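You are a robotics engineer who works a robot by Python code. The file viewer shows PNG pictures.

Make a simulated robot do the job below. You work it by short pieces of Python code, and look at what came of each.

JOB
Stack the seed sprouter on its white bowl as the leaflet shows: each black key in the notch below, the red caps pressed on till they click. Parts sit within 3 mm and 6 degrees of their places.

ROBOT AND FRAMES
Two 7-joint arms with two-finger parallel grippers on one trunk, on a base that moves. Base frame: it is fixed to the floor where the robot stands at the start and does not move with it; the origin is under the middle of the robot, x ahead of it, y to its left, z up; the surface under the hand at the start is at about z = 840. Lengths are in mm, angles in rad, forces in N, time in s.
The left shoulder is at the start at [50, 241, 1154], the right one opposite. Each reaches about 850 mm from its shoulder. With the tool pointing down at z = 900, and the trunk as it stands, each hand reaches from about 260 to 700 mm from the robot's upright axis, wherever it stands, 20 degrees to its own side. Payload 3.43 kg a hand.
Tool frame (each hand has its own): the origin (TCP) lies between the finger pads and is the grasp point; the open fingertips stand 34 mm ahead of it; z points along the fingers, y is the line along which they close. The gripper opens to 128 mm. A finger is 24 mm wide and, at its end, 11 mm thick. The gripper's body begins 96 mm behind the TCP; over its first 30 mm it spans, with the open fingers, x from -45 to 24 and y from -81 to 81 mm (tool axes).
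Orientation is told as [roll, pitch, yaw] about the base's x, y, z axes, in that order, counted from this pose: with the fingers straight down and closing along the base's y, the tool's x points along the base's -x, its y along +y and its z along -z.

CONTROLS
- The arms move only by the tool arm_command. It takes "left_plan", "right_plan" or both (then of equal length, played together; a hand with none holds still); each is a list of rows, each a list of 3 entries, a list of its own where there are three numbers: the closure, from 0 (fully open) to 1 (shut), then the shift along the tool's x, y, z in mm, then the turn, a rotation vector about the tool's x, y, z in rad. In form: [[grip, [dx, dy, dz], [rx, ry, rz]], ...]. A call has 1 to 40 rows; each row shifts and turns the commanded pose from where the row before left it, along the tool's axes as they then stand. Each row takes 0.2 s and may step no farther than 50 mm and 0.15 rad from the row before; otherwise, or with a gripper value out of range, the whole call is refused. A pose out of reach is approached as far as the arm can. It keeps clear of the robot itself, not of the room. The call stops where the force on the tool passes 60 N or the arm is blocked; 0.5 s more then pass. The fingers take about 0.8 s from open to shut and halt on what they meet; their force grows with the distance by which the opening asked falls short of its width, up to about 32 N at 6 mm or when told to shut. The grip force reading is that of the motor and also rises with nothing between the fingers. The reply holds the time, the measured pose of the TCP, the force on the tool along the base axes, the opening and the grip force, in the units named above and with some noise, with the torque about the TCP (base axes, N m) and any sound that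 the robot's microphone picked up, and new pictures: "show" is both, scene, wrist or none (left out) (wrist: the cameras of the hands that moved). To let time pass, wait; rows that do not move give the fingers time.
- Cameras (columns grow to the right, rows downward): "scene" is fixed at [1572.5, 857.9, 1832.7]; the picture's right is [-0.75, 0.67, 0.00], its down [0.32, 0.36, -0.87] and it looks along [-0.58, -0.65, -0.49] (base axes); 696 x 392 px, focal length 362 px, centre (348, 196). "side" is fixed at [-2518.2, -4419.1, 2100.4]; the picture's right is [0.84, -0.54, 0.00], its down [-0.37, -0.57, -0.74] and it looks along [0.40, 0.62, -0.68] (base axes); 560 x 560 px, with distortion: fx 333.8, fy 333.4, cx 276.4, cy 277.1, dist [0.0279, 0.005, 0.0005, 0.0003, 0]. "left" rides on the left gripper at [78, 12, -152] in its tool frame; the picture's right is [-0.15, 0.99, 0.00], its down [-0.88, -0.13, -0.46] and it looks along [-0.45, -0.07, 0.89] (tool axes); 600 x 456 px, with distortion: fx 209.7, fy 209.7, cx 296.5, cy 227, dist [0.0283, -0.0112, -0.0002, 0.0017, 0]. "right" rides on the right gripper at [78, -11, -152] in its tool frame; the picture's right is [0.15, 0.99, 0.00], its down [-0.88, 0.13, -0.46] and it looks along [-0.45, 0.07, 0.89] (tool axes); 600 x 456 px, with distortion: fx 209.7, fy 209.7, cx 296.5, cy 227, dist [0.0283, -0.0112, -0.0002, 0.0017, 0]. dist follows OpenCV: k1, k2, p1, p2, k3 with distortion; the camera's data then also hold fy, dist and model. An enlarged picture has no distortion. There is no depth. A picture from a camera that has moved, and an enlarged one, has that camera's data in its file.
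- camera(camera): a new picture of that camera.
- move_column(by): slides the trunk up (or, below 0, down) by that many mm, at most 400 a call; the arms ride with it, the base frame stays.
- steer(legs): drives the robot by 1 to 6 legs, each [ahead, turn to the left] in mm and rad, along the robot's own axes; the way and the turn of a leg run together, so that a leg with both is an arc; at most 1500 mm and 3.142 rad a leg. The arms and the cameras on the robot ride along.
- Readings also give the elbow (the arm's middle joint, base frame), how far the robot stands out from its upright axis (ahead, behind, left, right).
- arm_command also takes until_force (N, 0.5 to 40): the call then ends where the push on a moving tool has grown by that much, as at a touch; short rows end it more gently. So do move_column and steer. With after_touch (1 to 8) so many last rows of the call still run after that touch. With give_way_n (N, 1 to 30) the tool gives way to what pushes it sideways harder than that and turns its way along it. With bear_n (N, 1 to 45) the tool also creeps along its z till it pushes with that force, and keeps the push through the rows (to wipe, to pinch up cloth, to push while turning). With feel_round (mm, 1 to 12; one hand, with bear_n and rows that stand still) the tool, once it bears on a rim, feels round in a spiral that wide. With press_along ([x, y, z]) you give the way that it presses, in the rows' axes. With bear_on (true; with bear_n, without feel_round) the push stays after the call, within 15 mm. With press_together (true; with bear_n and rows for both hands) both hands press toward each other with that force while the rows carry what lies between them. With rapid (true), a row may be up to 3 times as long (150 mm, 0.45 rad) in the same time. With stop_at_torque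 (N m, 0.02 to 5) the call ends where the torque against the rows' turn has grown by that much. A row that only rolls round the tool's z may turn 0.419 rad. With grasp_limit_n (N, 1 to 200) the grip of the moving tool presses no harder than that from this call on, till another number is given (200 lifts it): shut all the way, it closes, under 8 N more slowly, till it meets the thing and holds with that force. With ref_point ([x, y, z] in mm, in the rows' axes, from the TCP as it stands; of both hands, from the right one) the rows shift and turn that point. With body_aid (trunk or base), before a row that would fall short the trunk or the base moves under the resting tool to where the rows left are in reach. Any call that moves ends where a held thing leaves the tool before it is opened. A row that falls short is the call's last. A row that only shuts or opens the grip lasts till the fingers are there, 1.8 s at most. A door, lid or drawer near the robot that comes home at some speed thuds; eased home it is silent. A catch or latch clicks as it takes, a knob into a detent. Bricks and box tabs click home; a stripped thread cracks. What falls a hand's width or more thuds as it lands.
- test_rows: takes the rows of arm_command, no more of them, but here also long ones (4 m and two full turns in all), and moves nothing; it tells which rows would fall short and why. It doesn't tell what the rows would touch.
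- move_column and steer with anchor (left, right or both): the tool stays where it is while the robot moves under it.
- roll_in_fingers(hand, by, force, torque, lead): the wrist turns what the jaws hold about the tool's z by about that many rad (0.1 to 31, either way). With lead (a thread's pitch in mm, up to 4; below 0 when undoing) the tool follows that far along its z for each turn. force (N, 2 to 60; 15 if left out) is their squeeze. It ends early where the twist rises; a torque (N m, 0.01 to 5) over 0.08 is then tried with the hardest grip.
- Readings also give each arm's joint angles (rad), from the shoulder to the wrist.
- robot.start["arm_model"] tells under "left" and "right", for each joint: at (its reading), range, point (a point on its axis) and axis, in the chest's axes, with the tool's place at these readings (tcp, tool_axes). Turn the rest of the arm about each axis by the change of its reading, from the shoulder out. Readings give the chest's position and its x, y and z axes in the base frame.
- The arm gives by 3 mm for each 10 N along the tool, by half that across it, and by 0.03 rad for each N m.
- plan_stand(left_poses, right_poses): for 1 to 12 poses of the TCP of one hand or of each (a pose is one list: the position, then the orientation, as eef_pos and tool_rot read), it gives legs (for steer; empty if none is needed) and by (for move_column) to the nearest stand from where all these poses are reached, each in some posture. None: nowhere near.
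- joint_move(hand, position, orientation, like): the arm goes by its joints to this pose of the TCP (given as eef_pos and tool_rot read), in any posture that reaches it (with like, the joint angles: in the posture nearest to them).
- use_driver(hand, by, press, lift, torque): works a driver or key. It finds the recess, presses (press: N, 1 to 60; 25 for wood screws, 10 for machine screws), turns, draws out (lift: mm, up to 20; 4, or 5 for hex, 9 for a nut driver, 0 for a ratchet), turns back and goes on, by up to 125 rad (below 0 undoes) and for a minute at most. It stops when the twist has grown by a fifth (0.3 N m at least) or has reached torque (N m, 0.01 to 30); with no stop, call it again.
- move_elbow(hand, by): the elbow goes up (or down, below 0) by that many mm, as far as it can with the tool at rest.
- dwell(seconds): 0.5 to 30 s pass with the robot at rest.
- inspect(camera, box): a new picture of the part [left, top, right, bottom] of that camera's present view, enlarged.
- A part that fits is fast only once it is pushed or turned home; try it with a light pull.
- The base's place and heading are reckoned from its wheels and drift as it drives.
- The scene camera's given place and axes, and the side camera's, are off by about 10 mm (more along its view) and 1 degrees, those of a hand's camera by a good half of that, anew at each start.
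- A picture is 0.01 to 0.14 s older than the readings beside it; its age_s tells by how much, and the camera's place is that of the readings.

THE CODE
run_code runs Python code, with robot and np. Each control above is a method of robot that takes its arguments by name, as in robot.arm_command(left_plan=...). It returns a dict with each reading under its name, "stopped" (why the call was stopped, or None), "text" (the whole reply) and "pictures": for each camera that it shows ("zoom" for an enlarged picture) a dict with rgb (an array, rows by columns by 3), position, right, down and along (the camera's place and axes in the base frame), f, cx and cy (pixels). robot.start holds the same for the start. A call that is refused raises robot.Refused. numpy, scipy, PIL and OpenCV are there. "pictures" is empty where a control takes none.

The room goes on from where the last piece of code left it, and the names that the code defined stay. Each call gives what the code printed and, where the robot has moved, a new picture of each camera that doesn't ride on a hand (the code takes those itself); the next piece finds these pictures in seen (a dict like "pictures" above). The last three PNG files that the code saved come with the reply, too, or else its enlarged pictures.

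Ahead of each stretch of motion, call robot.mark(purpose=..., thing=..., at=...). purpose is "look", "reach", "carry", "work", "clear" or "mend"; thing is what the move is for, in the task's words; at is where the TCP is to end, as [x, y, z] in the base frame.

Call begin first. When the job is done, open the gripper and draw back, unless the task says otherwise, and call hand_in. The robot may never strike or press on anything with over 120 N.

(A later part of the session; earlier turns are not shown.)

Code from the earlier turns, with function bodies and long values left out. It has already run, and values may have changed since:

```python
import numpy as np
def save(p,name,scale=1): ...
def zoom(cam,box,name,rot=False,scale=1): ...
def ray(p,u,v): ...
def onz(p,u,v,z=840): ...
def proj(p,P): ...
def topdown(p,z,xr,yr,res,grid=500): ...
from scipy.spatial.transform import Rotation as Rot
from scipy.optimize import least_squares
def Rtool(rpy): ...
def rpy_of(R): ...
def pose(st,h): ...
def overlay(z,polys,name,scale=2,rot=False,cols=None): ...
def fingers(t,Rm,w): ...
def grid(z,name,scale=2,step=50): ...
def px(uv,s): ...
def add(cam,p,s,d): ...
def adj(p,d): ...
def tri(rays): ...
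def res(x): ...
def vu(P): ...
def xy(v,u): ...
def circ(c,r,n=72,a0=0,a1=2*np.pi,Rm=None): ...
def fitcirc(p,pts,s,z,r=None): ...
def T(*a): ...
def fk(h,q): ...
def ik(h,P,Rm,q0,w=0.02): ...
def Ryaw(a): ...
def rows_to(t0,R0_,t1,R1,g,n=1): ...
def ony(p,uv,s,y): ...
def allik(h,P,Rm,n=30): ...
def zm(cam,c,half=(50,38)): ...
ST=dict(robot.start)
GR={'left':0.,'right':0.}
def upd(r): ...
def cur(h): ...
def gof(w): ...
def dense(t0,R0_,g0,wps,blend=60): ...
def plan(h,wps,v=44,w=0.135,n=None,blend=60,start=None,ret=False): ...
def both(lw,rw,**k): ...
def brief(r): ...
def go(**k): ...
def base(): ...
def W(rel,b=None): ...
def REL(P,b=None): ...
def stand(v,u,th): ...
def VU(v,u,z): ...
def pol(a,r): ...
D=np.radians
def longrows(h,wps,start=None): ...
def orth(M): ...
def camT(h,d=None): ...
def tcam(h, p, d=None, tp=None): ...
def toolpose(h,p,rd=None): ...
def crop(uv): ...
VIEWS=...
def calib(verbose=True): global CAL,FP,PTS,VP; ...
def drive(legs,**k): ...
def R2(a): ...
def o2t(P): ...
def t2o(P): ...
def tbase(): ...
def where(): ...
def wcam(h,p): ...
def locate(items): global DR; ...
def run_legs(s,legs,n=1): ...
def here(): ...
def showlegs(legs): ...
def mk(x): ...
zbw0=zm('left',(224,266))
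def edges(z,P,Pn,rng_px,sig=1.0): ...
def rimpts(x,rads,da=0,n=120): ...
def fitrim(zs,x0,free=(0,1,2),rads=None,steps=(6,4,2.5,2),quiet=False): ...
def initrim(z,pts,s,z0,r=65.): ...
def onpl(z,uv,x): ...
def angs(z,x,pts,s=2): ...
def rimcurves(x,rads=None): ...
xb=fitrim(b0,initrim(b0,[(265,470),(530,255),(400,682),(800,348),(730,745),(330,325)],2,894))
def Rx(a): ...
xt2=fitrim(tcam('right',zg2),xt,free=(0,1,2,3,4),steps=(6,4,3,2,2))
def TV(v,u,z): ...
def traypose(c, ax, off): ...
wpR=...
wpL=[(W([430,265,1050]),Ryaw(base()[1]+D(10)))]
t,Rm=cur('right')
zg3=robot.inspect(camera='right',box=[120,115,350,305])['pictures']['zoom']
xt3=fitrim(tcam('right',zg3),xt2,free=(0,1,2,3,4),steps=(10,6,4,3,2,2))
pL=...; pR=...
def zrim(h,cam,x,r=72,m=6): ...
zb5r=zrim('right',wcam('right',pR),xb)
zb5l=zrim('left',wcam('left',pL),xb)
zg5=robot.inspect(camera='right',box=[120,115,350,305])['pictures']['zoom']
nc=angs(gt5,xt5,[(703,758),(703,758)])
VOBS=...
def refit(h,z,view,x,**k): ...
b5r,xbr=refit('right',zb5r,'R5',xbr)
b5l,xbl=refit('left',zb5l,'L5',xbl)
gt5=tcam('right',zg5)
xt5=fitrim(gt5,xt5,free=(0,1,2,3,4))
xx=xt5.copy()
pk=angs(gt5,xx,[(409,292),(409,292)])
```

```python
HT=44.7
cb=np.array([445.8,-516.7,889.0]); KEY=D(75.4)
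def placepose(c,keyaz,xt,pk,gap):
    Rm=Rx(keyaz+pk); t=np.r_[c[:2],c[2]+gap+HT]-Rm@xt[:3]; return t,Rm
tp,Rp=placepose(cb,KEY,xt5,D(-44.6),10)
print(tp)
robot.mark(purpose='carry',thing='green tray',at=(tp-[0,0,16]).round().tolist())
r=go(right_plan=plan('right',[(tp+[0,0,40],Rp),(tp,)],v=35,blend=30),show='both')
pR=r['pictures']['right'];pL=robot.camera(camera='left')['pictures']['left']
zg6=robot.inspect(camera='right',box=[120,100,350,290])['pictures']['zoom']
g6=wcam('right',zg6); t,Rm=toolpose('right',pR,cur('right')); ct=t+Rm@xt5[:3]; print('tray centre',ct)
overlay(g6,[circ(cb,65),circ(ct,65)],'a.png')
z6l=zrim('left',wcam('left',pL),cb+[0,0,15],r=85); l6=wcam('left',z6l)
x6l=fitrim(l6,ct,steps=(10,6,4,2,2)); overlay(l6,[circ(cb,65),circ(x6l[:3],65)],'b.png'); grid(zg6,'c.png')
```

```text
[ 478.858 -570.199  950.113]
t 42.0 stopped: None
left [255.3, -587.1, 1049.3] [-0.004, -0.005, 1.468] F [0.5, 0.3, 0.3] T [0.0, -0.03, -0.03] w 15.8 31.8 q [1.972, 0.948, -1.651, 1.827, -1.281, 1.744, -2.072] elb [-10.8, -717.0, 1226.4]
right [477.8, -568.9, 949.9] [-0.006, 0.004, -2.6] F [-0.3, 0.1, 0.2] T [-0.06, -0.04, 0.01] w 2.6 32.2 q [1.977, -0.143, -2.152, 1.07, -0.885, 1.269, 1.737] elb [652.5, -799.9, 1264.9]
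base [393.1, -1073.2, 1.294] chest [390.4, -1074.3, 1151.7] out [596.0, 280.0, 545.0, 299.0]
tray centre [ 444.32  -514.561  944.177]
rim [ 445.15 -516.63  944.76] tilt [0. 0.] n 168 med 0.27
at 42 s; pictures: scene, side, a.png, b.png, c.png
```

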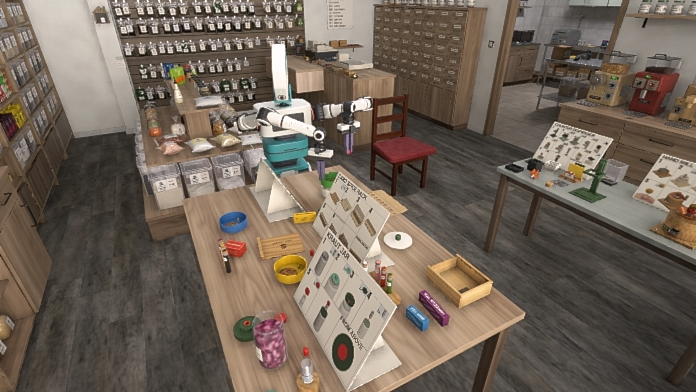

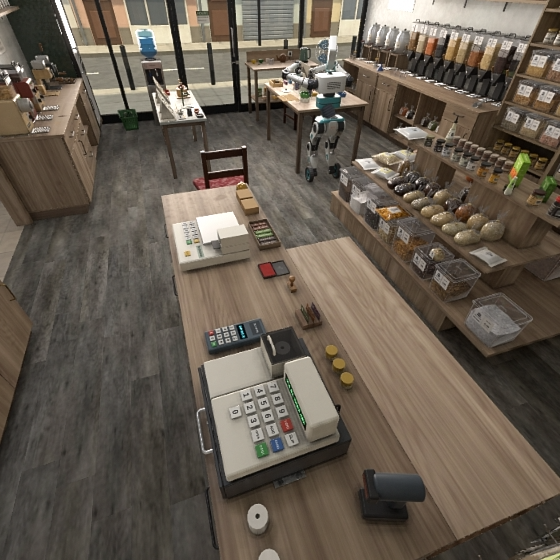

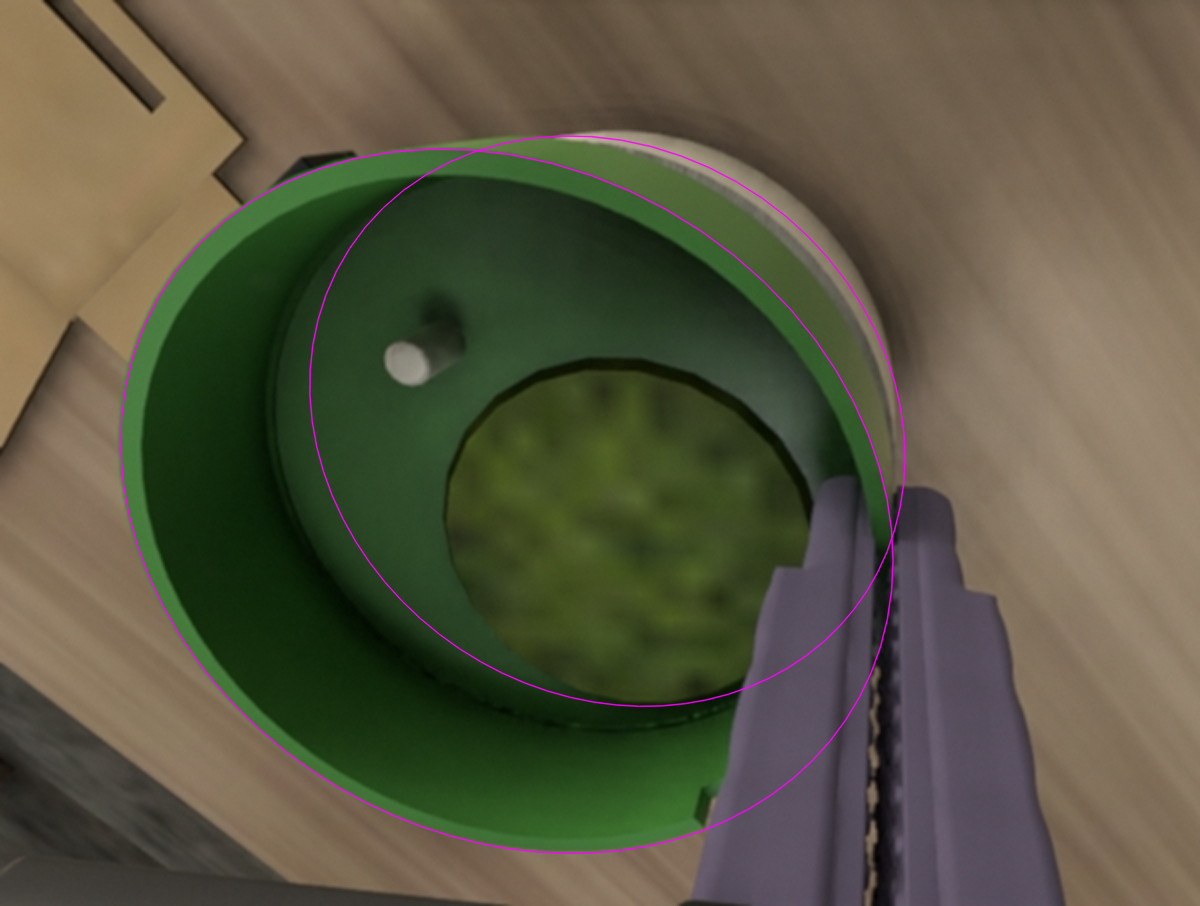

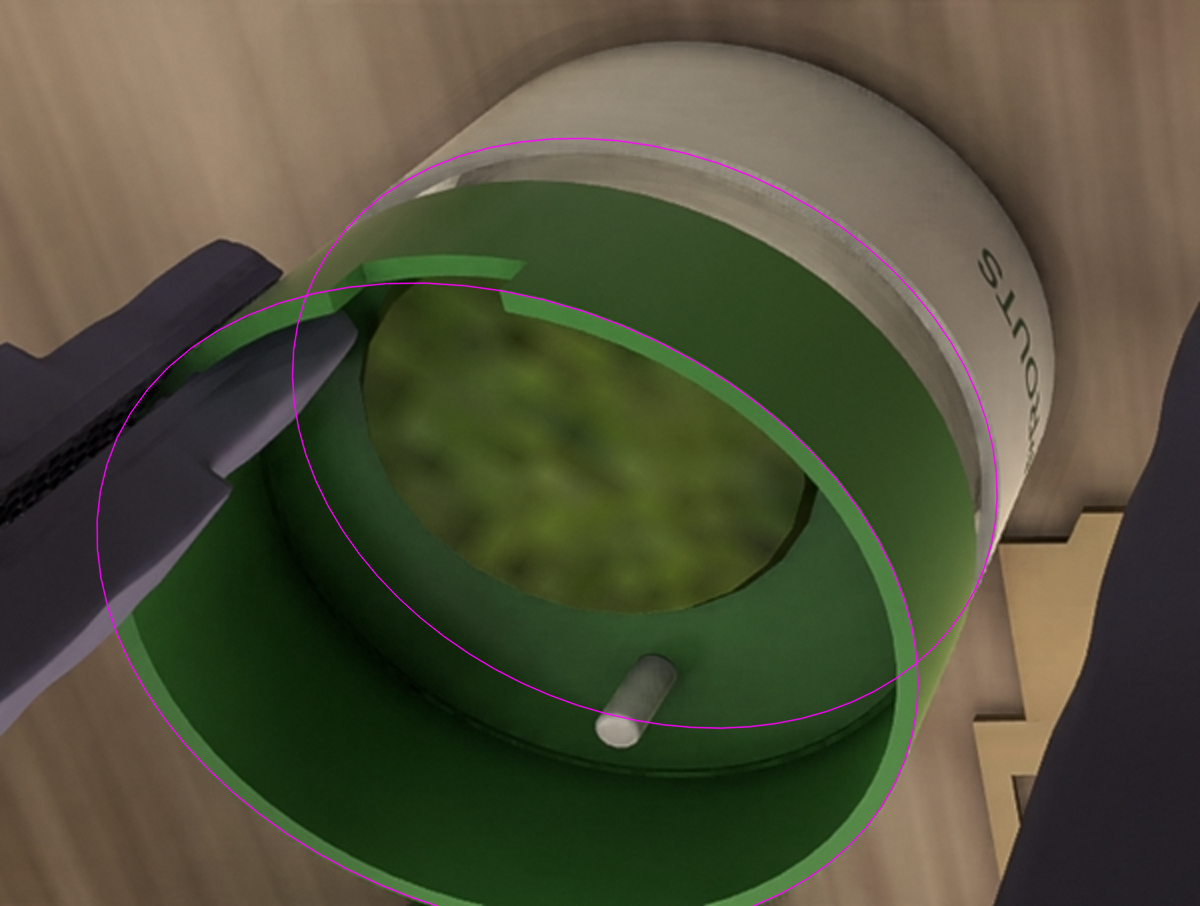

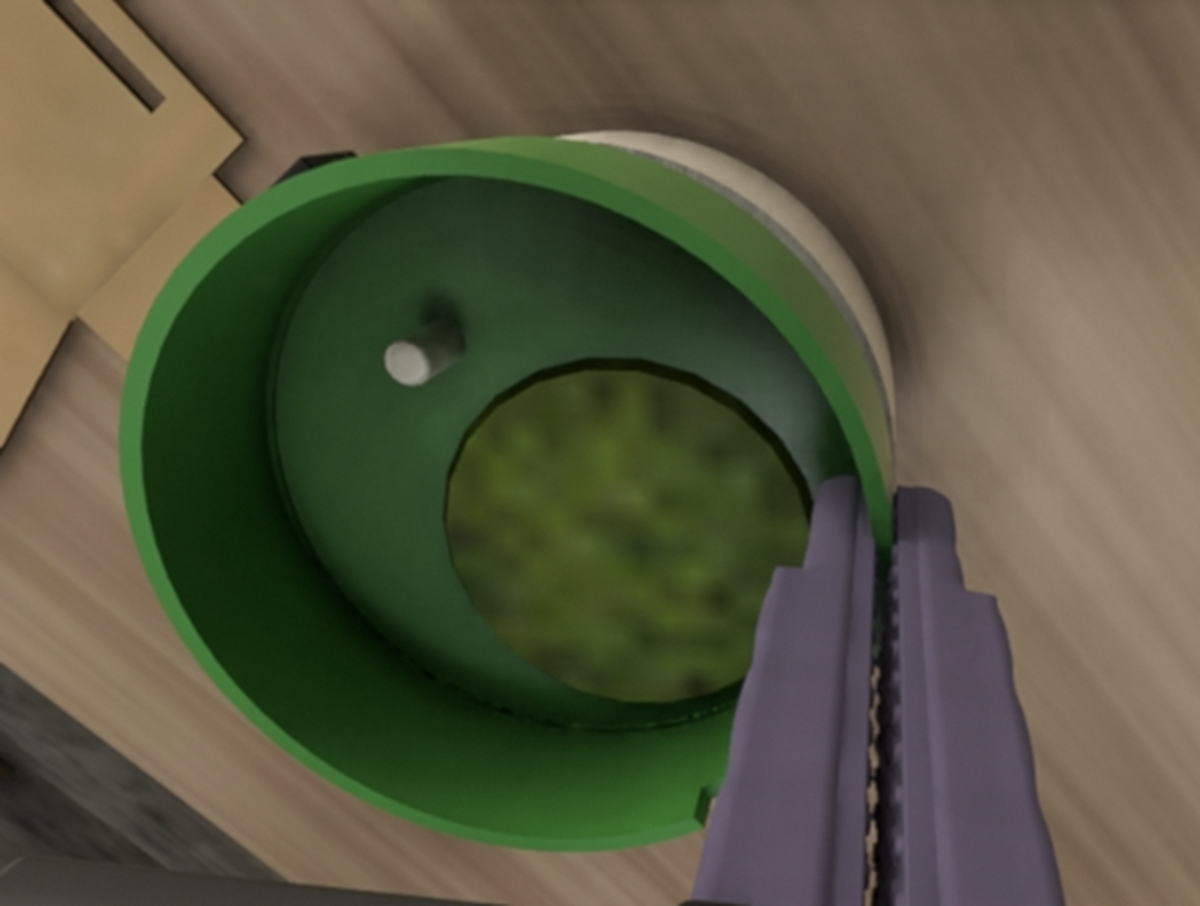

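```python
x6t=fitrim(l6,x6l,free=(0,1,2,3,4)); angs(l6,x6l,[(328,294),(501,291)])
xb6=fitrim(l6,xbl,free=(0,1),steps=(3,2,2))
xx=x6l.copy(); xx[2]-=22.3; angs(l6,xx,[(618,731),(618,731)])
# bowl arc in right camera, tool frame
gt6=tcam('right',zg6); t,Rm=toolpose('right',pR,cur('right'))
zb_t=(Rm.T@(cb-t))[2]; print('bowl rim depth',zb_t, 'from left cam',xt5[2]+x6l[2]-xbl[2])
P=np.array([onz(gt6,*px(q,2),xt5[2]+x6l[2]-xbl[2])[:2] for q in [(620,146),(700,172),(790,232),(850,305),(880,375)]])
print(np.linalg.norm(P-xt5[:2],axis=1))
def fkw(h):
    t,Rm,_=fk(h,ST[h+'_joint angles']); A=np.array(ST['chest axes']).T; return A@t+ST['chest position'],A@Rm
print(fkw('right')[0],rpy_of(fkw('right')[1]),ST['chest axes'],t,rpy_of(Rm))
```

```text
rim [ 445.47 -516.36  944.31] tilt [ 0.003 -0.002] n 169 med 0.23
 pts r [64.4 64.9] dir -104.76 width 25.9
rim [ 444.83 -517.38  889.19] tilt [0. 0.] n 124 med 0.24
 pts r [38. 38.] dir 74.08 width 0.0
bowl rim depth 61.575249345500666 from left cam 61.98943420846706
[63.829 64.153 64.68  65.086 65.029]
[ 478.625 -570.1    949.361] [-0.002  0.003 -2.601] [[0.272, 0.9623, 0.0], [-0.9623, 0.272, 0.0], [0.0, 0.0, 1.0]] [ 477.462 -568.047  950.251] [-0.005  0.005 -2.602]
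at 42 s; pictures: none, as the robot has not moved
```

```python
t,Rm=cur('right'); z0=t[2]
def lower(h,dxy,dyaw,first,more,off,step=2.,**k):
    t,Rm=cur(h); Rn=Rot.from_rotvec([0,0,dyaw]).as_matrix()@Rm
    d=np.r_[dxy,-first]+(Rm-Rn)@np.array([off[0],off[1],0])
    Rl=orth(np.c_[np.r_[Rm[:2,0],0],np.r_[Rm[:2,1],0],[0,0,-1]])
    d=Rl.T@d
    rows=[[GR[h],(d*[0.7,0.7,0.5]).tolist(),[0,0,-dyaw]],[GR[h],(d*[0.3,0.3,0.5]).tolist(),[0,0,0]]]+[[GR[h],[0,0,step],[0,0,0]]]*int(np.ceil(more/step))
    return go(**{h+'_plan':rows},**k)
r=lower('right',[-0.6,-0.6],D(0.5),8,13,xt5,until_force=4)
print('sank',z0-cur('right')[0][2])
z7l=zrim('left',wcam('left',pL),cb+[0,0,15],r=85); l7=wcam('left',z7l)
x7l=fitrim(l7,x6l[:3]-[0,0,z0-cur('right')[0][2]],steps=(10,6,4,2,2)); x7t=fitrim(l7,x7l,free=(0,1,2,3,4)); grid(z7l,'a.png')
zs=robot.inspect(camera='scene',box=[305,165,355,205])['pictures']['zoom']; grid(zs,'b.png',1.5)
```

```text
t 44.2 stopped: stopped in row 9 (right hand): the force on the tool changed by as much as was asked; the commanded pose now lies on the row's line, as far along as the tool got
left [255.2, -587.3, 1049.1] [-0.004, -0.005, 1.468] F [0.2, -1.0, 0.2] T [0.0, -0.01, 0.02] w 15.8 32.1 q [1.972, 0.948, -1.651, 1.829, -1.281, 1.744, -2.072] elb [-10.8, -717.0, 1226.4]
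right [477.2, -570.0, 934.4] [-0.004, 0.002, -2.59] F [0.0, 0.0, 0.6] T [-0.07, 0.03, 0.0] w 2.4 32.2 q [1.946, -0.143, -2.155, 1.077, -0.911, 1.243, 1.74] elb [656.2, -799.9, 1255.6]
base [393.1, -1073.2, 1.294] chest [390.3, -1074.3, 1151.7] out [596.0, 280.0, 545.0, 298.0]
sank 15.5
rim [ 444.56 -517.11  927.27] tilt [0. 0.] n 203 med 0.24
rim [ 444.88 -516.86  926.79] tilt [ 0.004 -0.002] n 202 med 0.2
at 44 s; pictures: scene, side, a.png, b.png
```

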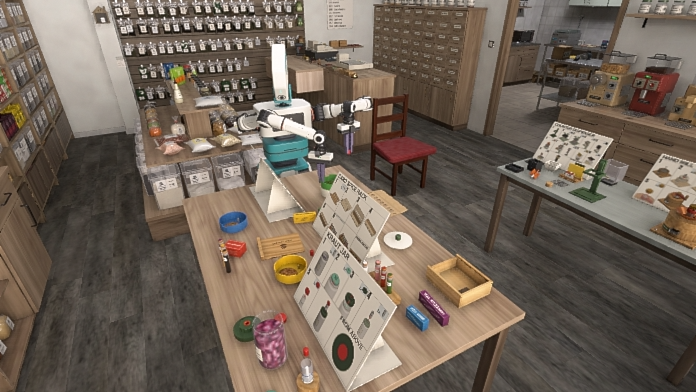

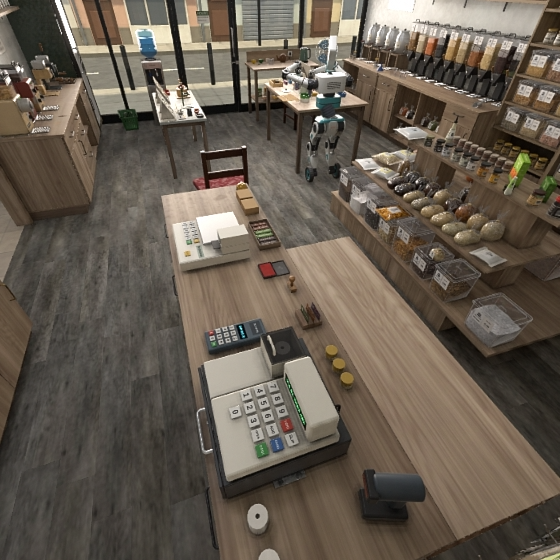

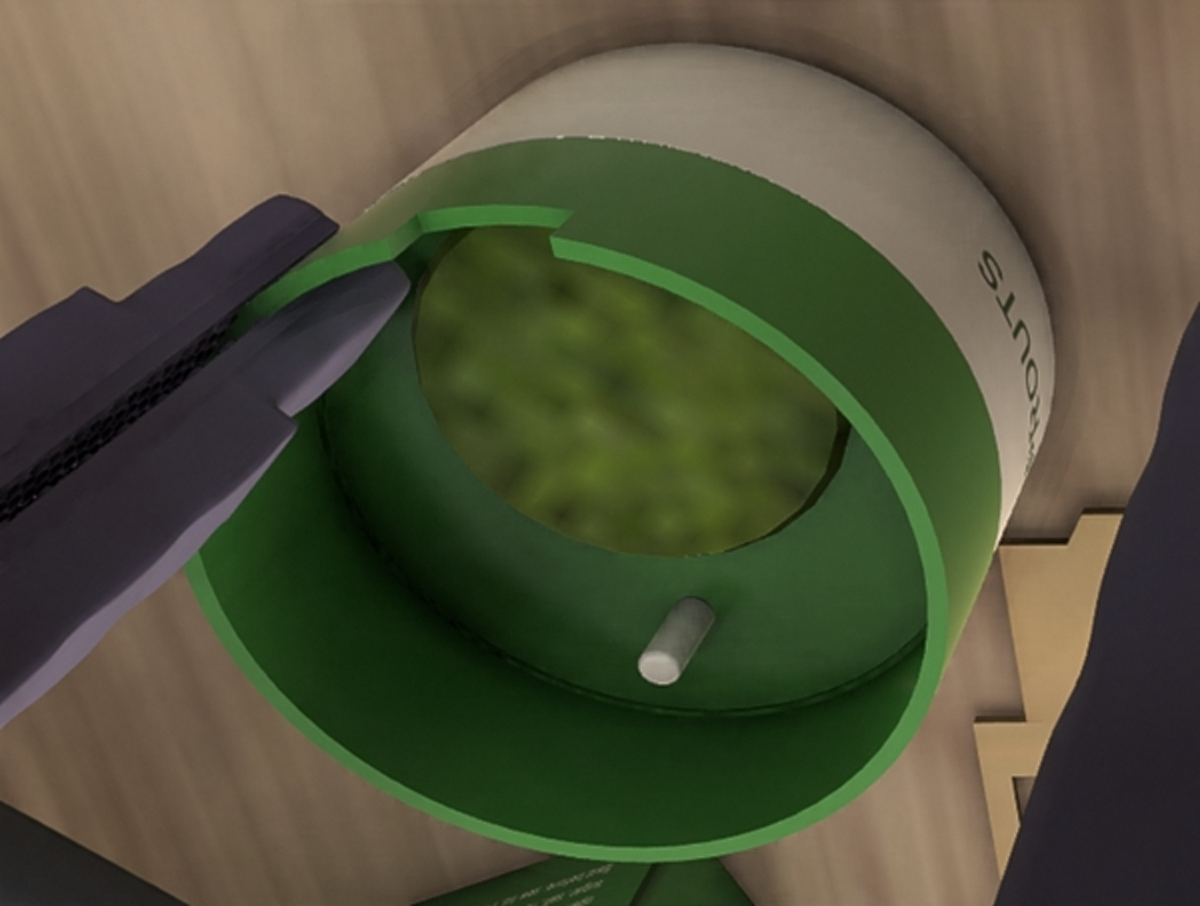

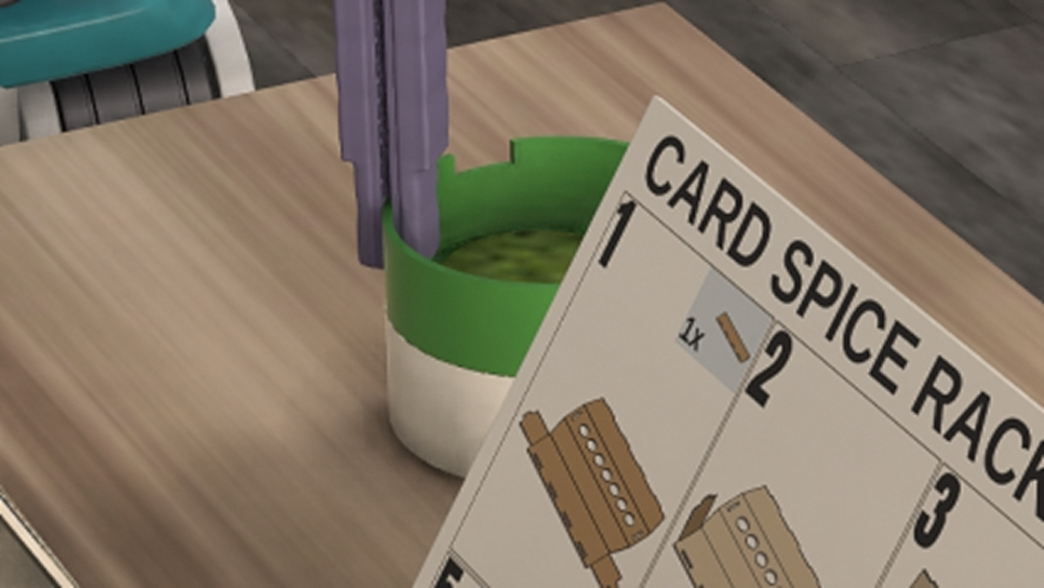

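```python
cg=np.array([444.7,-517.0,927.2]); peg=cg+pol(D(75.3),36.2)+[0,0,-22.3]
t,Rm=cur('right'); hd=base()[1]
robot.mark(purpose='clear',thing='green tray',at=W([350,-260,1175]).round().tolist())
r=go(right_plan=[[gof(26),[0,0,0],[0,0,0]]])
wpR=[(t+[0,0,70],),(W([420,-60,1150]),),(W([350,-260,1175]),Ryaw(hd+D(-240)))]
rr=plan('right',wpR,blend=35)
wpL=[(peg+[0,0,42.5+40],Rx(D(75.3)+np.pi))]
ll=plan('left',wpL)
ll=[[GR['left'],[0,0,0],[0,0,0]]]*6+ll
n=max(len(ll),len(rr)); ll+=[[GR['left'],[0,0,0],[0,0,0]]]*(n-len(ll)); rr+=[[GR['right'],[0,0,0],[0,0,0]]]*(n-len(rr))
tx=robot.test_rows(left_plan=ll,right_plan=rr)['text']; print(tx)
assert 'every row' in tx
robot.mark(purpose='carry',thing='first red cap',at=(peg+[0,0,25]).round().tolist())
r=go(left_plan=ll,right_plan=rr,show='wrist')
pL=r['pictures']['left']; pR=r['pictures']['right']
z8=zrim('left',wcam('left',pL),cg); l8=wcam('left',z8); x8=fitrim(l8,cg,steps=(10,6,4,2,2)); overlay(l8,rimcurves(x8),'a.png')
z8p=zm('left',(297,210)); grid(z8p,'b.png')
```

```text
t 44.8 stopped: None
left [255.3, -586.9, 1050.5] [-0.004, -0.005, 1.468] F [0.6, -0.5, 0.2] T [-0.03, -0.01, 0.02] w 15.8 31.9 q [1.972, 0.948, -1.651, 1.829, -1.281, 1.742, -2.072] elb [-10.8, -717.0, 1226.4]
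right [478.0, -568.7, 932.4] [-0.004, 0.002, -2.59] F [0.3, 0.5, -0.1] T [0.01, -0.01, 0.01] w 26.5 0.1 q [1.944, -0.143, -2.155, 1.073, -0.911, 1.244, 1.737] elb [656.2, -799.9, 1255.6]
base [393.1, -1073.2, 1.294] chest [390.3, -1074.3, 1151.7] out [597.0, 280.0, 545.0, 298.0]
every row is in reach
t 48.2 stopped: None
left [453.0, -482.8, 985.8] [0.0, 0.004, 1.319] F [-0.6, 0.7, -0.4] T [0.0, 0.0, -0.02] w 15.7 32.2 q [1.749, 0.213, -1.672, 0.956, -1.391, 1.623, -2.381] elb [210.1, -656.6, 1203.5]
right [739.6, -808.4, 1175.3] [0.0, 0.0, -2.899] F [-0.4, 1.0, 0.4] T [0.02, 0.01, 0.01] w 26.5 0.0 q [2.695, 0.897, -2.098, 1.854, -0.843, 1.792, 1.908] elb [887.5, -1061.5, 1334.0]
base [393.1, -1073.2, 1.294] chest [390.0, -1073.5, 1151.2] out [636.0, 280.0, 354.0, 545.0]
rim [ 444.38 -514.83  927.09] tilt [0. 0.] n 197 med 0.18
at 48 s; pictures: scene, side, a.png, b.png
```

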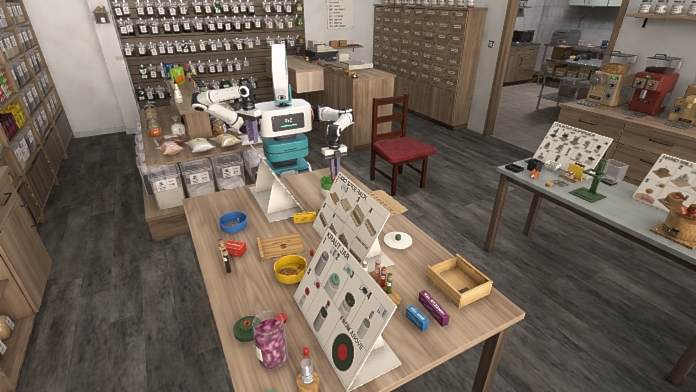

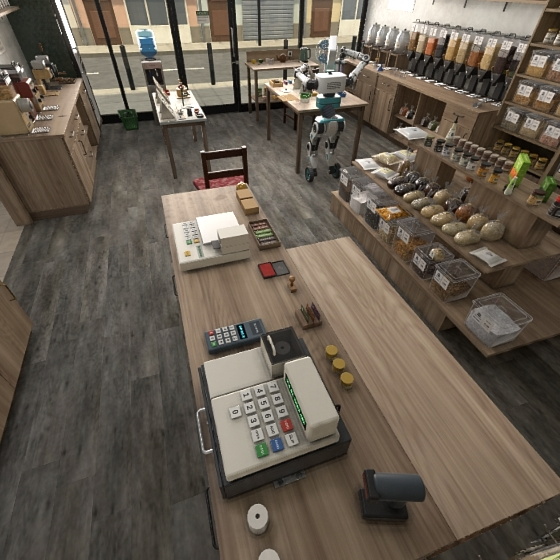

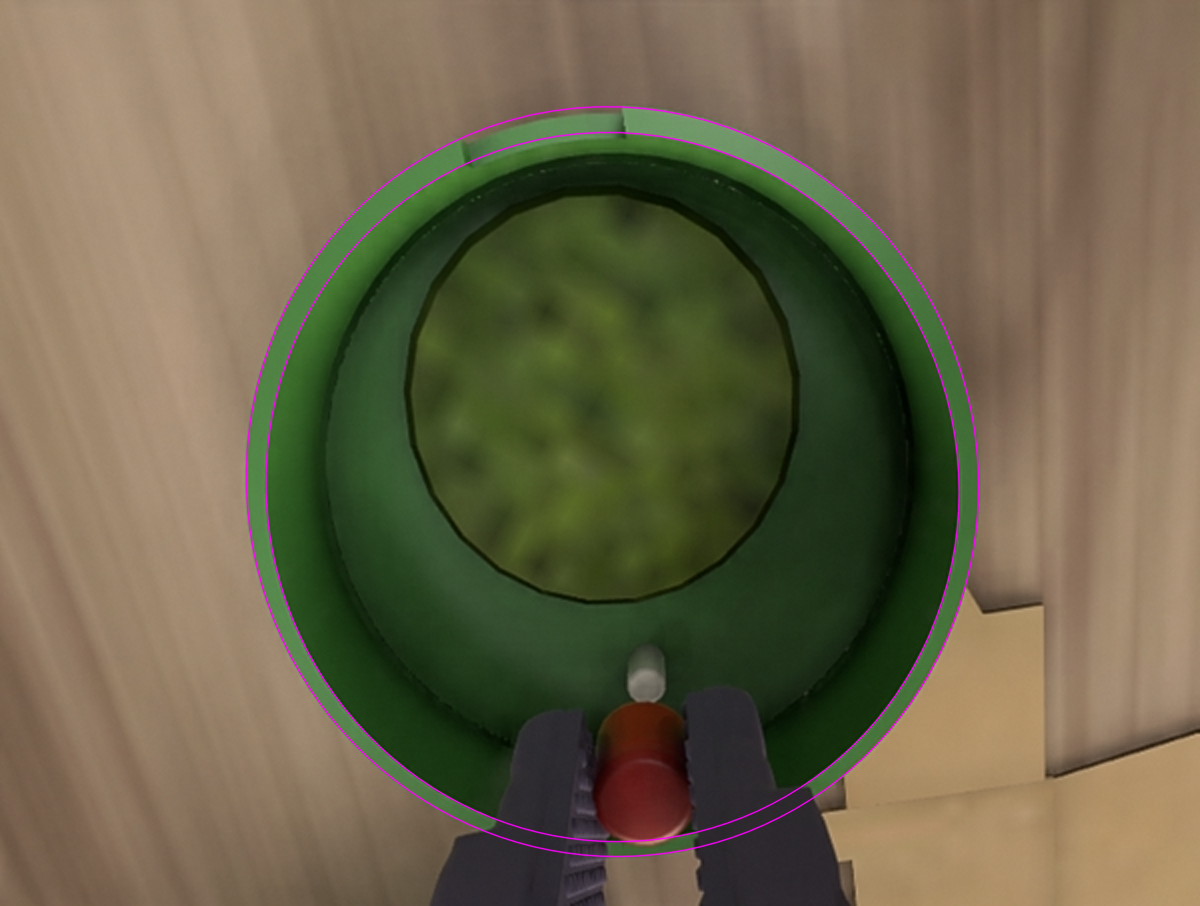

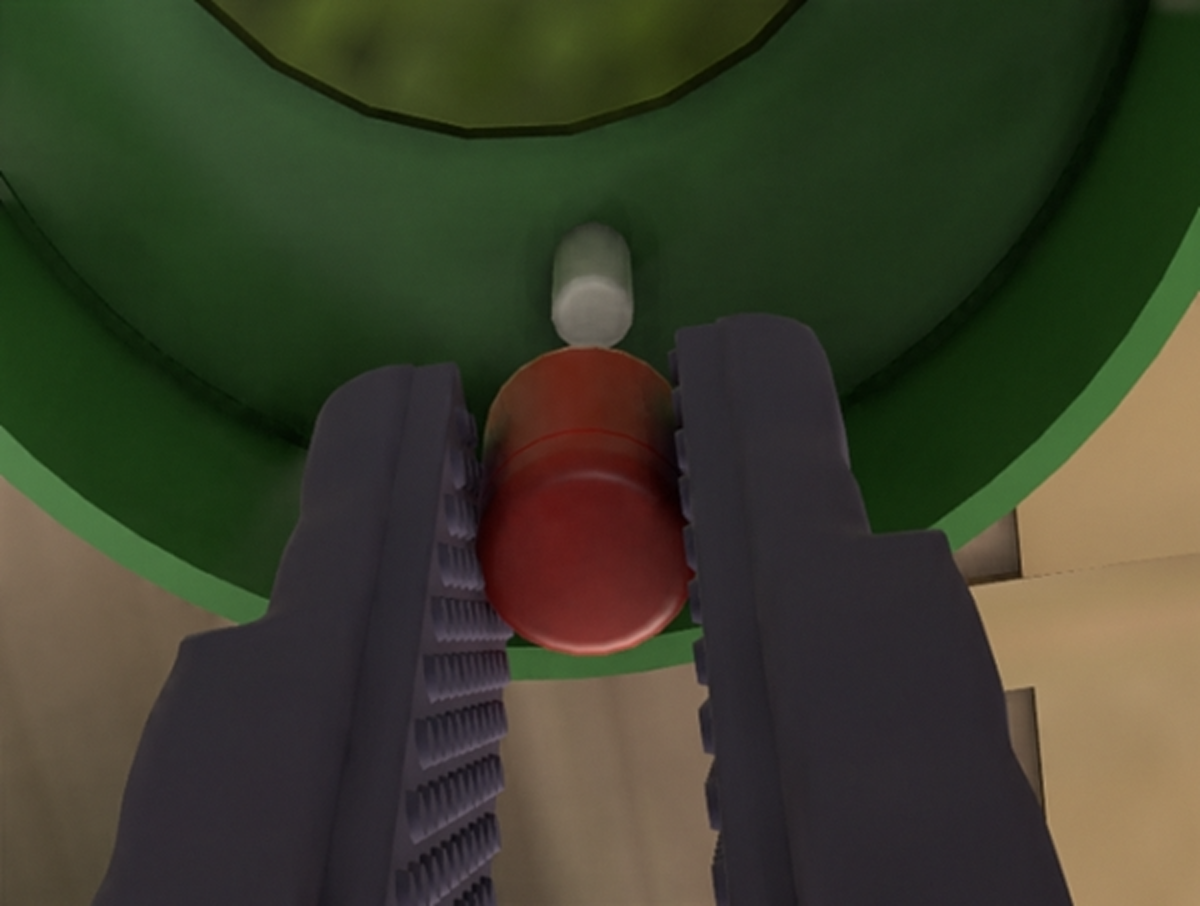

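```python
def fitarc(z,c,r,a0,a1,free=(0,1),steps=(6,4,2.5,2),n=30):
    x=np.r_[c,r].astype(float); free=list(free)
    mk=lambda x,da=0: circ(x[:3],x[3],n,D(a0)+da,D(a1)+da)
    for k in steps:
        e=edges(z,mk(x),mk(x,0.01),k)
        def f(y):
            xx=x.copy(); xx[free]=y; return ((proj(z,mk(xx))-e[0])*e[1]).sum(1)[e[2]]
        so=least_squares(f,x[free],loss='cauchy',f_scale=0.4); x[free]=so.x
    print('arc',x.round(2),len(so.fun),np.median(np.abs(so.fun)).round(2)); return x
def capmeas(h,zr,zp,cw,pegpx,zb=42.5):
    t,Rm=cur(h); xr=fitrim(tcam(h,zr),Rm.T@(cw-t),steps=(12,8,6,4,2,2)); xr2=fitrim(tcam(h,zr),xr,free=(0,1,2,3,4))
    zt=tcam(h,zp); p0=onz(zt,*px(pegpx,2),xr[2]+22.3); pt=fitarc(zt,p0,3.9,100,260,free=(0,1),steps=(3,2,2))
    print('peg top',p0,'radius from axis',np.linalg.norm(p0[:2]-xr[:2]))
    cbm=fitarc(zt,[0,0,zb],8.5,-60,60); ctp=fitarc(zt,[0,0,zb-21.5],8.5,120,240)
    overlay(zt,[circ(p0,4),circ(p0+[0,0,17],4),circ(cbm[:3],8.5),circ(ctp[:3],8.5)],'a.png')
    return xr,p0,cbm,ctp
xr,p0,cbm,ctp=capmeas('left',z8,z8p,x8[:3],(593,313))
VIEWS['L8']=('left',toolpose('left',pL,cur('left')))
l7=wcam('left',z7l) ; 
print('peg by two views',tri([ray(tcam('left',z7l,tp=VP['L5']),*px((659,667),2)),ray(wcam('left',z8p),*px((593,313),2))]))
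xx=x7l.copy()
for dz in (21,22,23,24):
    xx[2]=x7l[2]-dz; print(dz,onpl(tcam('left',z7l,tp=VP['L5']),px((659,667),2),xx))
print(x7l)
angs(l8,x8,[(461,143),(623,108)])
```

```text
rim [34.6  -0.34 59.39] tilt [0. 0.] n 201 med 0.18
rim [34.59 -0.27 59.4 ] tilt [0.004 0.   ] n 199 med 0.19
arc [-2.17 -0.   81.69  3.9 ] 30 0.14
peg top [-2.239  0.085 81.687] radius from axis 36.83982633704098
arc [ 0.16 -0.18 42.5   8.5 ] 27 0.11
arc [-0.42 -0.27 21.    8.5 ] 30 0.14
peg by two views [ 453.187 -480.465  906.804]
21 [ 9.237 36.203  0.   ]
22 [ 9.978 36.818  0.   ]
23 [10.719 37.434  0.   ]
24 [11.46  38.049  0.   ]
[ 444.56  -517.112  927.268    0.       0.   ]
 pts r [64.3 64.8] dir -104.05 width 25.8
at 48 s; pictures: a.png
```

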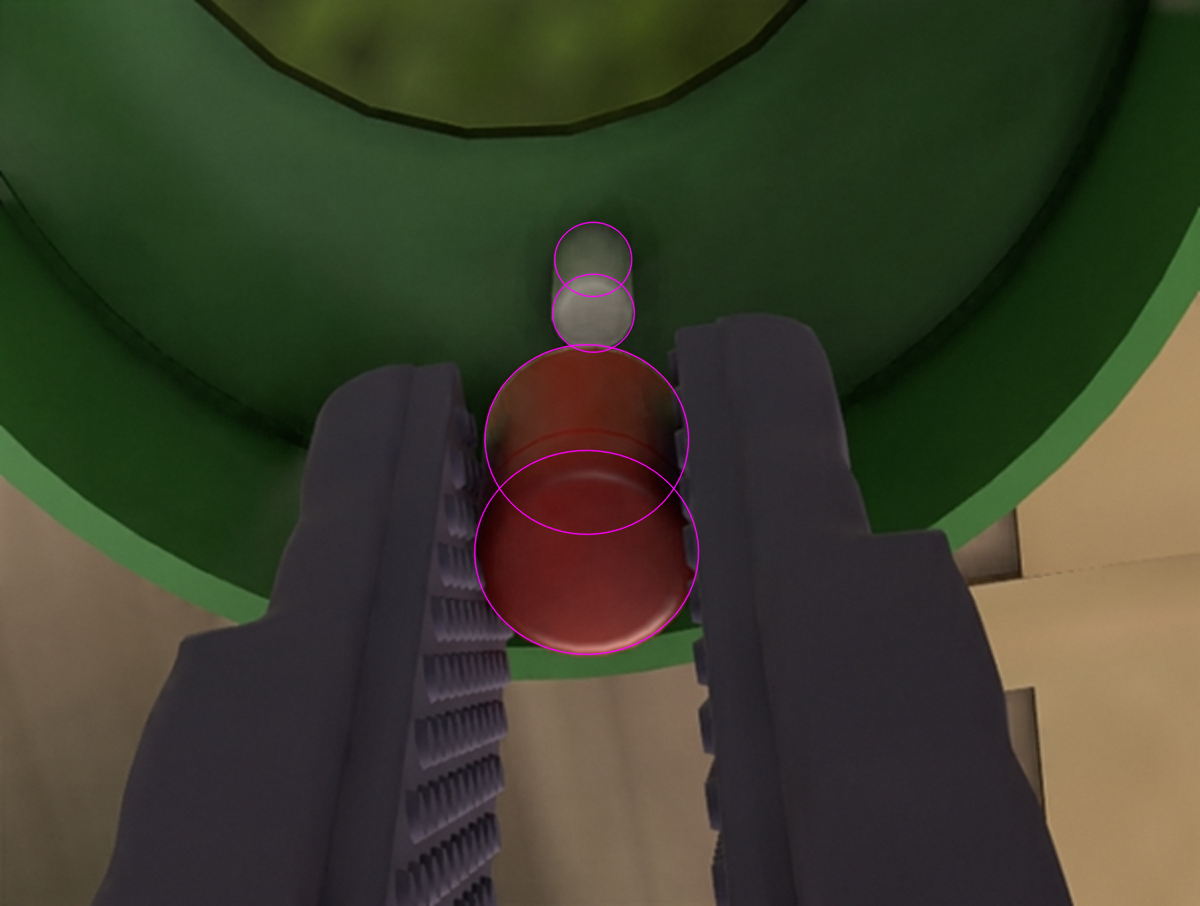

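```python
PEGD=19.8
p0=onz(tcam('left',z8p),*px((593,313),2),xr[2]+PEGD); cc=(cbm[:2]+ctp[:2])/2; d=np.r_[p0[:2]-cc,p0[2]-42.5-4]; print(d)
rows=[[1.0,(d*[a,a,b]).tolist(),[0,0,0]] for a,b in((.5,.25),(.4,.35),(.1,.25),(0,.15))]
r=go(left_plan=rows,show='wrist'); pL=r['pictures']['left']
z9=zrim('left',wcam('left',pL),x8); z9p=zm('left',(297,210))
xr9=fitrim(tcam('left',z9),xr[:3]-d,steps=(10,6,4,2,2))
pp=xr9[:3]+(p0-xr[:3]); print('peg top in tool',pp)
zt=tcam('left',z9p); pb=fitarc(zt,pp+[0,0,18.7],4,-60,60,steps=(4,3,2))
overlay(zt,[circ(pp,4),circ(pp+[0,0,18.7],4),circ(np.r_[cc,42.5],8.5)],'a.png');
zt8=tcam('left',z8p); print(fitarc(zt8,p0+[0,0,18.7],4,-60,60,steps=(4,3,2)),p0)
```

```text
[-1.253  0.435 32.687]
t 49.4 stopped: None
left [453.8, -479.9, 952.7] [0.0, 0.004, 1.319] F [0.8, 0.3, 0.4] T [0.02, -0.02, -0.02] w 15.7 31.7 q [1.698, 0.218, -1.689, 0.972, -1.415, 1.569, -2.374] elb [210.6, -653.4, 1187.7]
right [739.6, -808.2, 1175.2] [0.0, 0.0, -2.899] F [-0.2, 0.7, -0.1] T [-0.02, 0.0, 0.01] w 26.5 0.0 q [2.695, 0.897, -2.096, 1.854, -0.841, 1.792, 1.906] elb [885.4, -1058.6, 1332.2]
base [393.1, -1073.2, 1.294] chest [390.1, -1073.5, 1151.2] out [637.0, 280.0, 356.0, 544.0]
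rim [36.15 -0.33 26.8 ] tilt [0. 0.] n 195 med 0.19
peg top in tool [ 0.164  0.223 46.599]
arc [-0.68  0.12 65.3   4.  ] 30 0.19
arc [-2.47  0.27 97.89  4.  ] 30 0.4
[-2.472  0.271 97.887  4.   ] [-1.387  0.214 79.187]
at 49 s; pictures: scene, side, a.png
```

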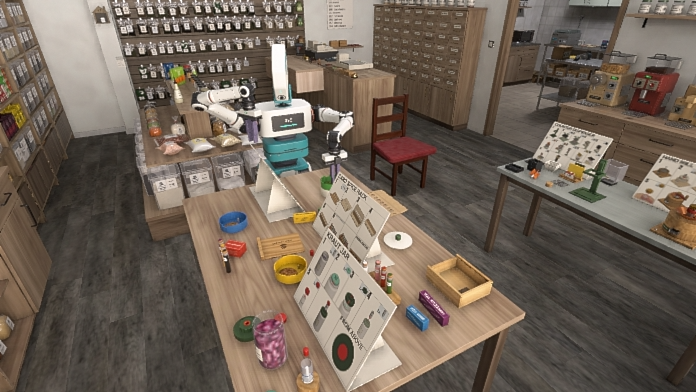

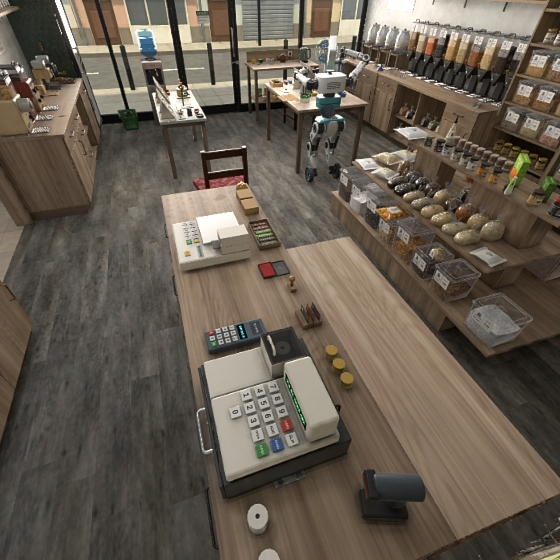

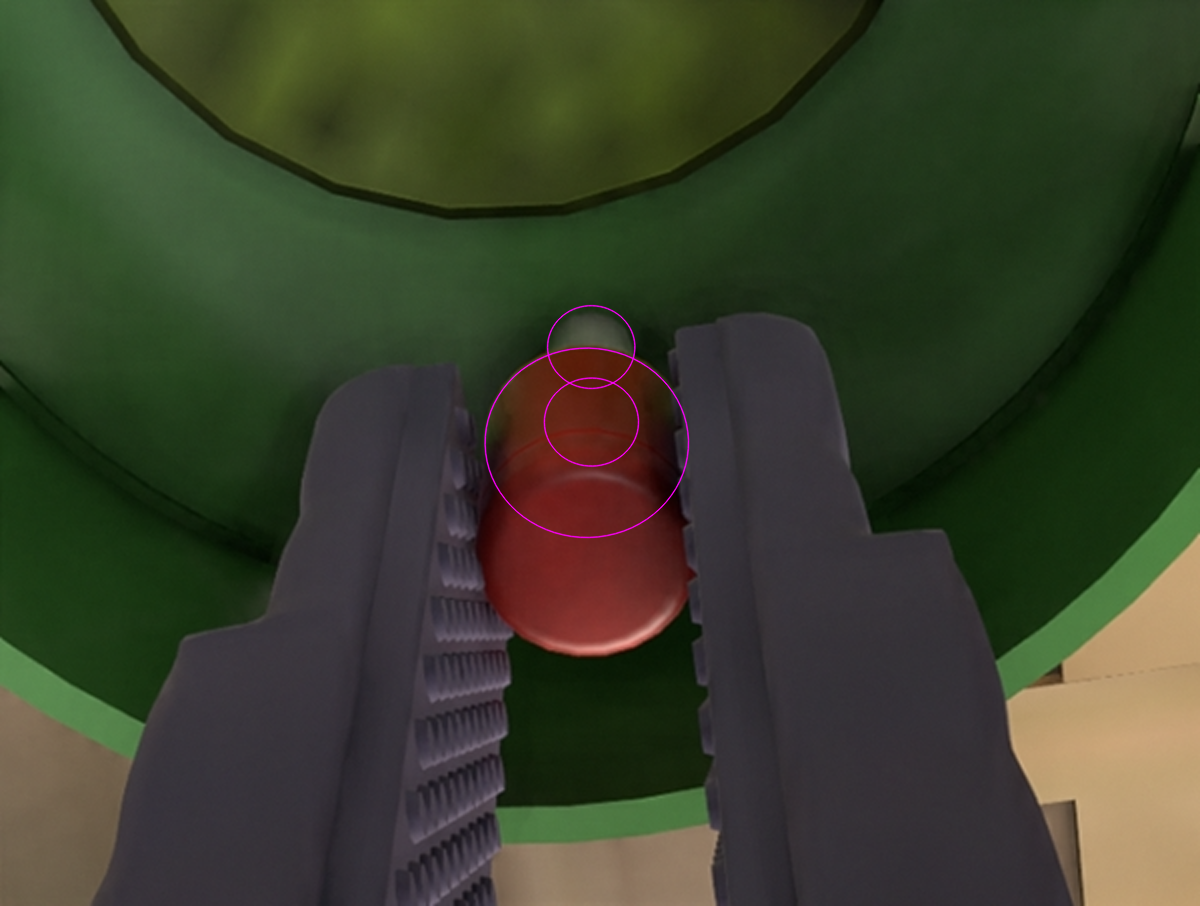

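```python
z0=cur('left')[0][2]
robot.mark(purpose='work',thing='first red cap',at=(cur('left')[0]-[0,0,20]).round().tolist())
rows=[[1.0,[0.15,0.4,2],[0,0,0]]]+[[1.0,[0,0,2],[0,0,0]]]*12
r=go(left_plan=rows,until_force=10,show='wrist'); print('sank',z0-cur('left')[0][2]); pL=r['pictures']['left']
z10=zrim('left',wcam('left',pL),x8); z10p=zm('left',(297,210))
xr10=fitrim(tcam('left',z10),xr9[:3]-[0,0,z0-cur('left')[0][2]],steps=(12,8,6,4,2,2))
overlay(tcam('left',z10p),[circ(np.r_[cc,42.5],8.5),circ(np.r_[cc,21],8.5)],'a.png');
```

```text
t 52.4 stopped: None
left [453.3, -480.6, 929.5] [-0.002, 0.002, 1.319] F [0.6, 0.2, 6.7] T [0.0, 0.03, -0.02] w 15.7 32.3 q [1.66, 0.225, -1.702, 0.984, -1.436, 1.531, -2.367] elb [208.1, -653.0, 1177.0]
right [739.5, -808.8, 1175.3] [0.0, 0.0, -2.899] F [1.0, -0.3, -1.2] T [0.03, 0.0, -0.02] w 26.5 0.0 q [2.695, 0.897, -2.098, 1.854, -0.843, 1.792, 1.908] elb [885.4, -1058.6, 1332.2]
base [393.1, -1073.2, 1.294] chest [390.1, -1074.0, 1151.3] out [636.0, 280.0, 358.0, 545.0]
sank 23.200000000000045
rim [36.79 -0.37  3.36] tilt [0. 0.] n 197 med 0.19
at 52 s; pictures: scene, side, a.png
```

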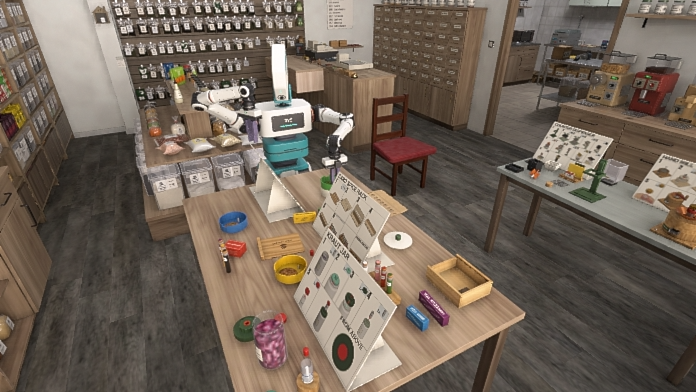

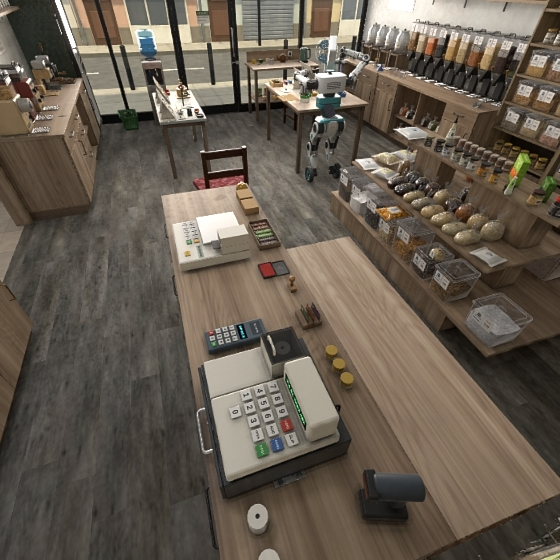

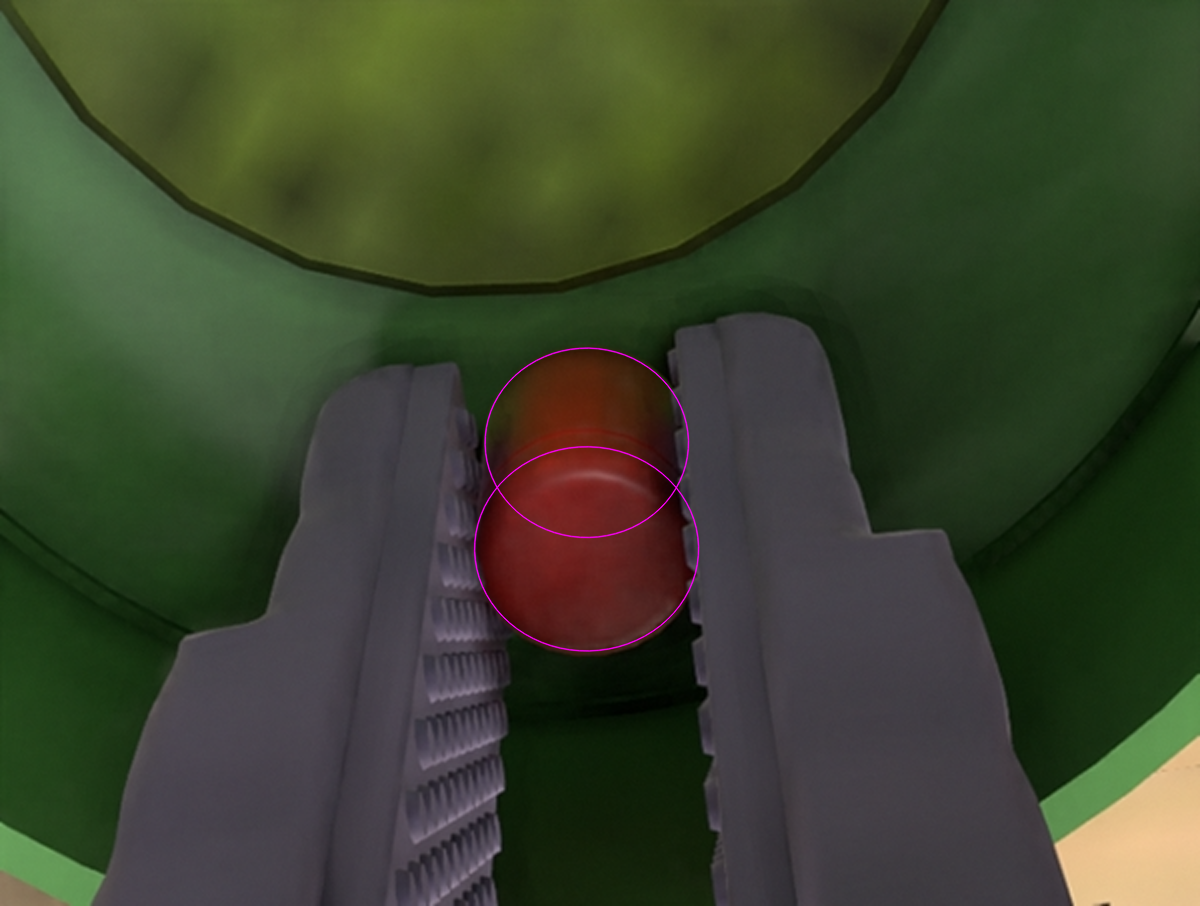

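```python
print([k for k in r if k not in ST or k not in robot.start])
r=go(left_plan=[[1.0,[0,0,1],[0,0,0]]]*5+[[1.0,[0,0,0],[0,0,0]]]*2,show='wrist'); print('sank',z0-cur('left')[0][2]); pL=r['pictures']['left']
print([ (k,r[k]) for k in r if k not in robot.start])
z11=zrim('left',wcam('left',pL),x8); z11p=zm('left',(297,210))
xr11=fitrim(tcam('left',z11),xr10[:3],steps=(12,8,6,4,2,2))
overlay(tcam('left',z11p),[circ(np.r_[cc,42.5],8.5),circ(np.r_[cc,21],8.5)],'a.png');
```

```text
["left joints allow a turn about the tool's z of", 'heard']
t 53.9 stopped: None
left [453.3, -480.6, 929.4] [0.001, -0.001, 1.318] F [-1.8, -1.1, 14.6] T [-0.03, 0.03, 0.01] w 15.7 31.8 q [1.658, 0.223, -1.7, 0.983, -1.438, 1.529, -2.368] elb [208.1, -653.0, 1177.0]
right [738.1, -809.5, 1176.9] [-0.001, 0.0, -2.899] F [0.4, 0.5, 0.3] T [-0.02, 0.02, -0.04] w 26.5 0.1 q [2.693, 0.897, -2.098, 1.854, -0.843, 1.791, 1.908] elb [885.5, -1058.2, 1336.0]
base [393.1, -1073.2, 1.294] chest [391.1, -1075.5, 1152.0] out [635.0, 280.0, 358.0, 545.0]
sank 23.300000000000068
[('left_mean force', [-1.33, -0.76, 13.85]), ('right_mean force', [0.42, -0.1, -0.07]), ("left joints allow a turn about the tool's z of", [0.524, -5.411])]
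rim [36.76 -0.38  3.3 ] tilt [0. 0.] n 196 med 0.19
at 54 s; pictures: scene, side, a.png
```

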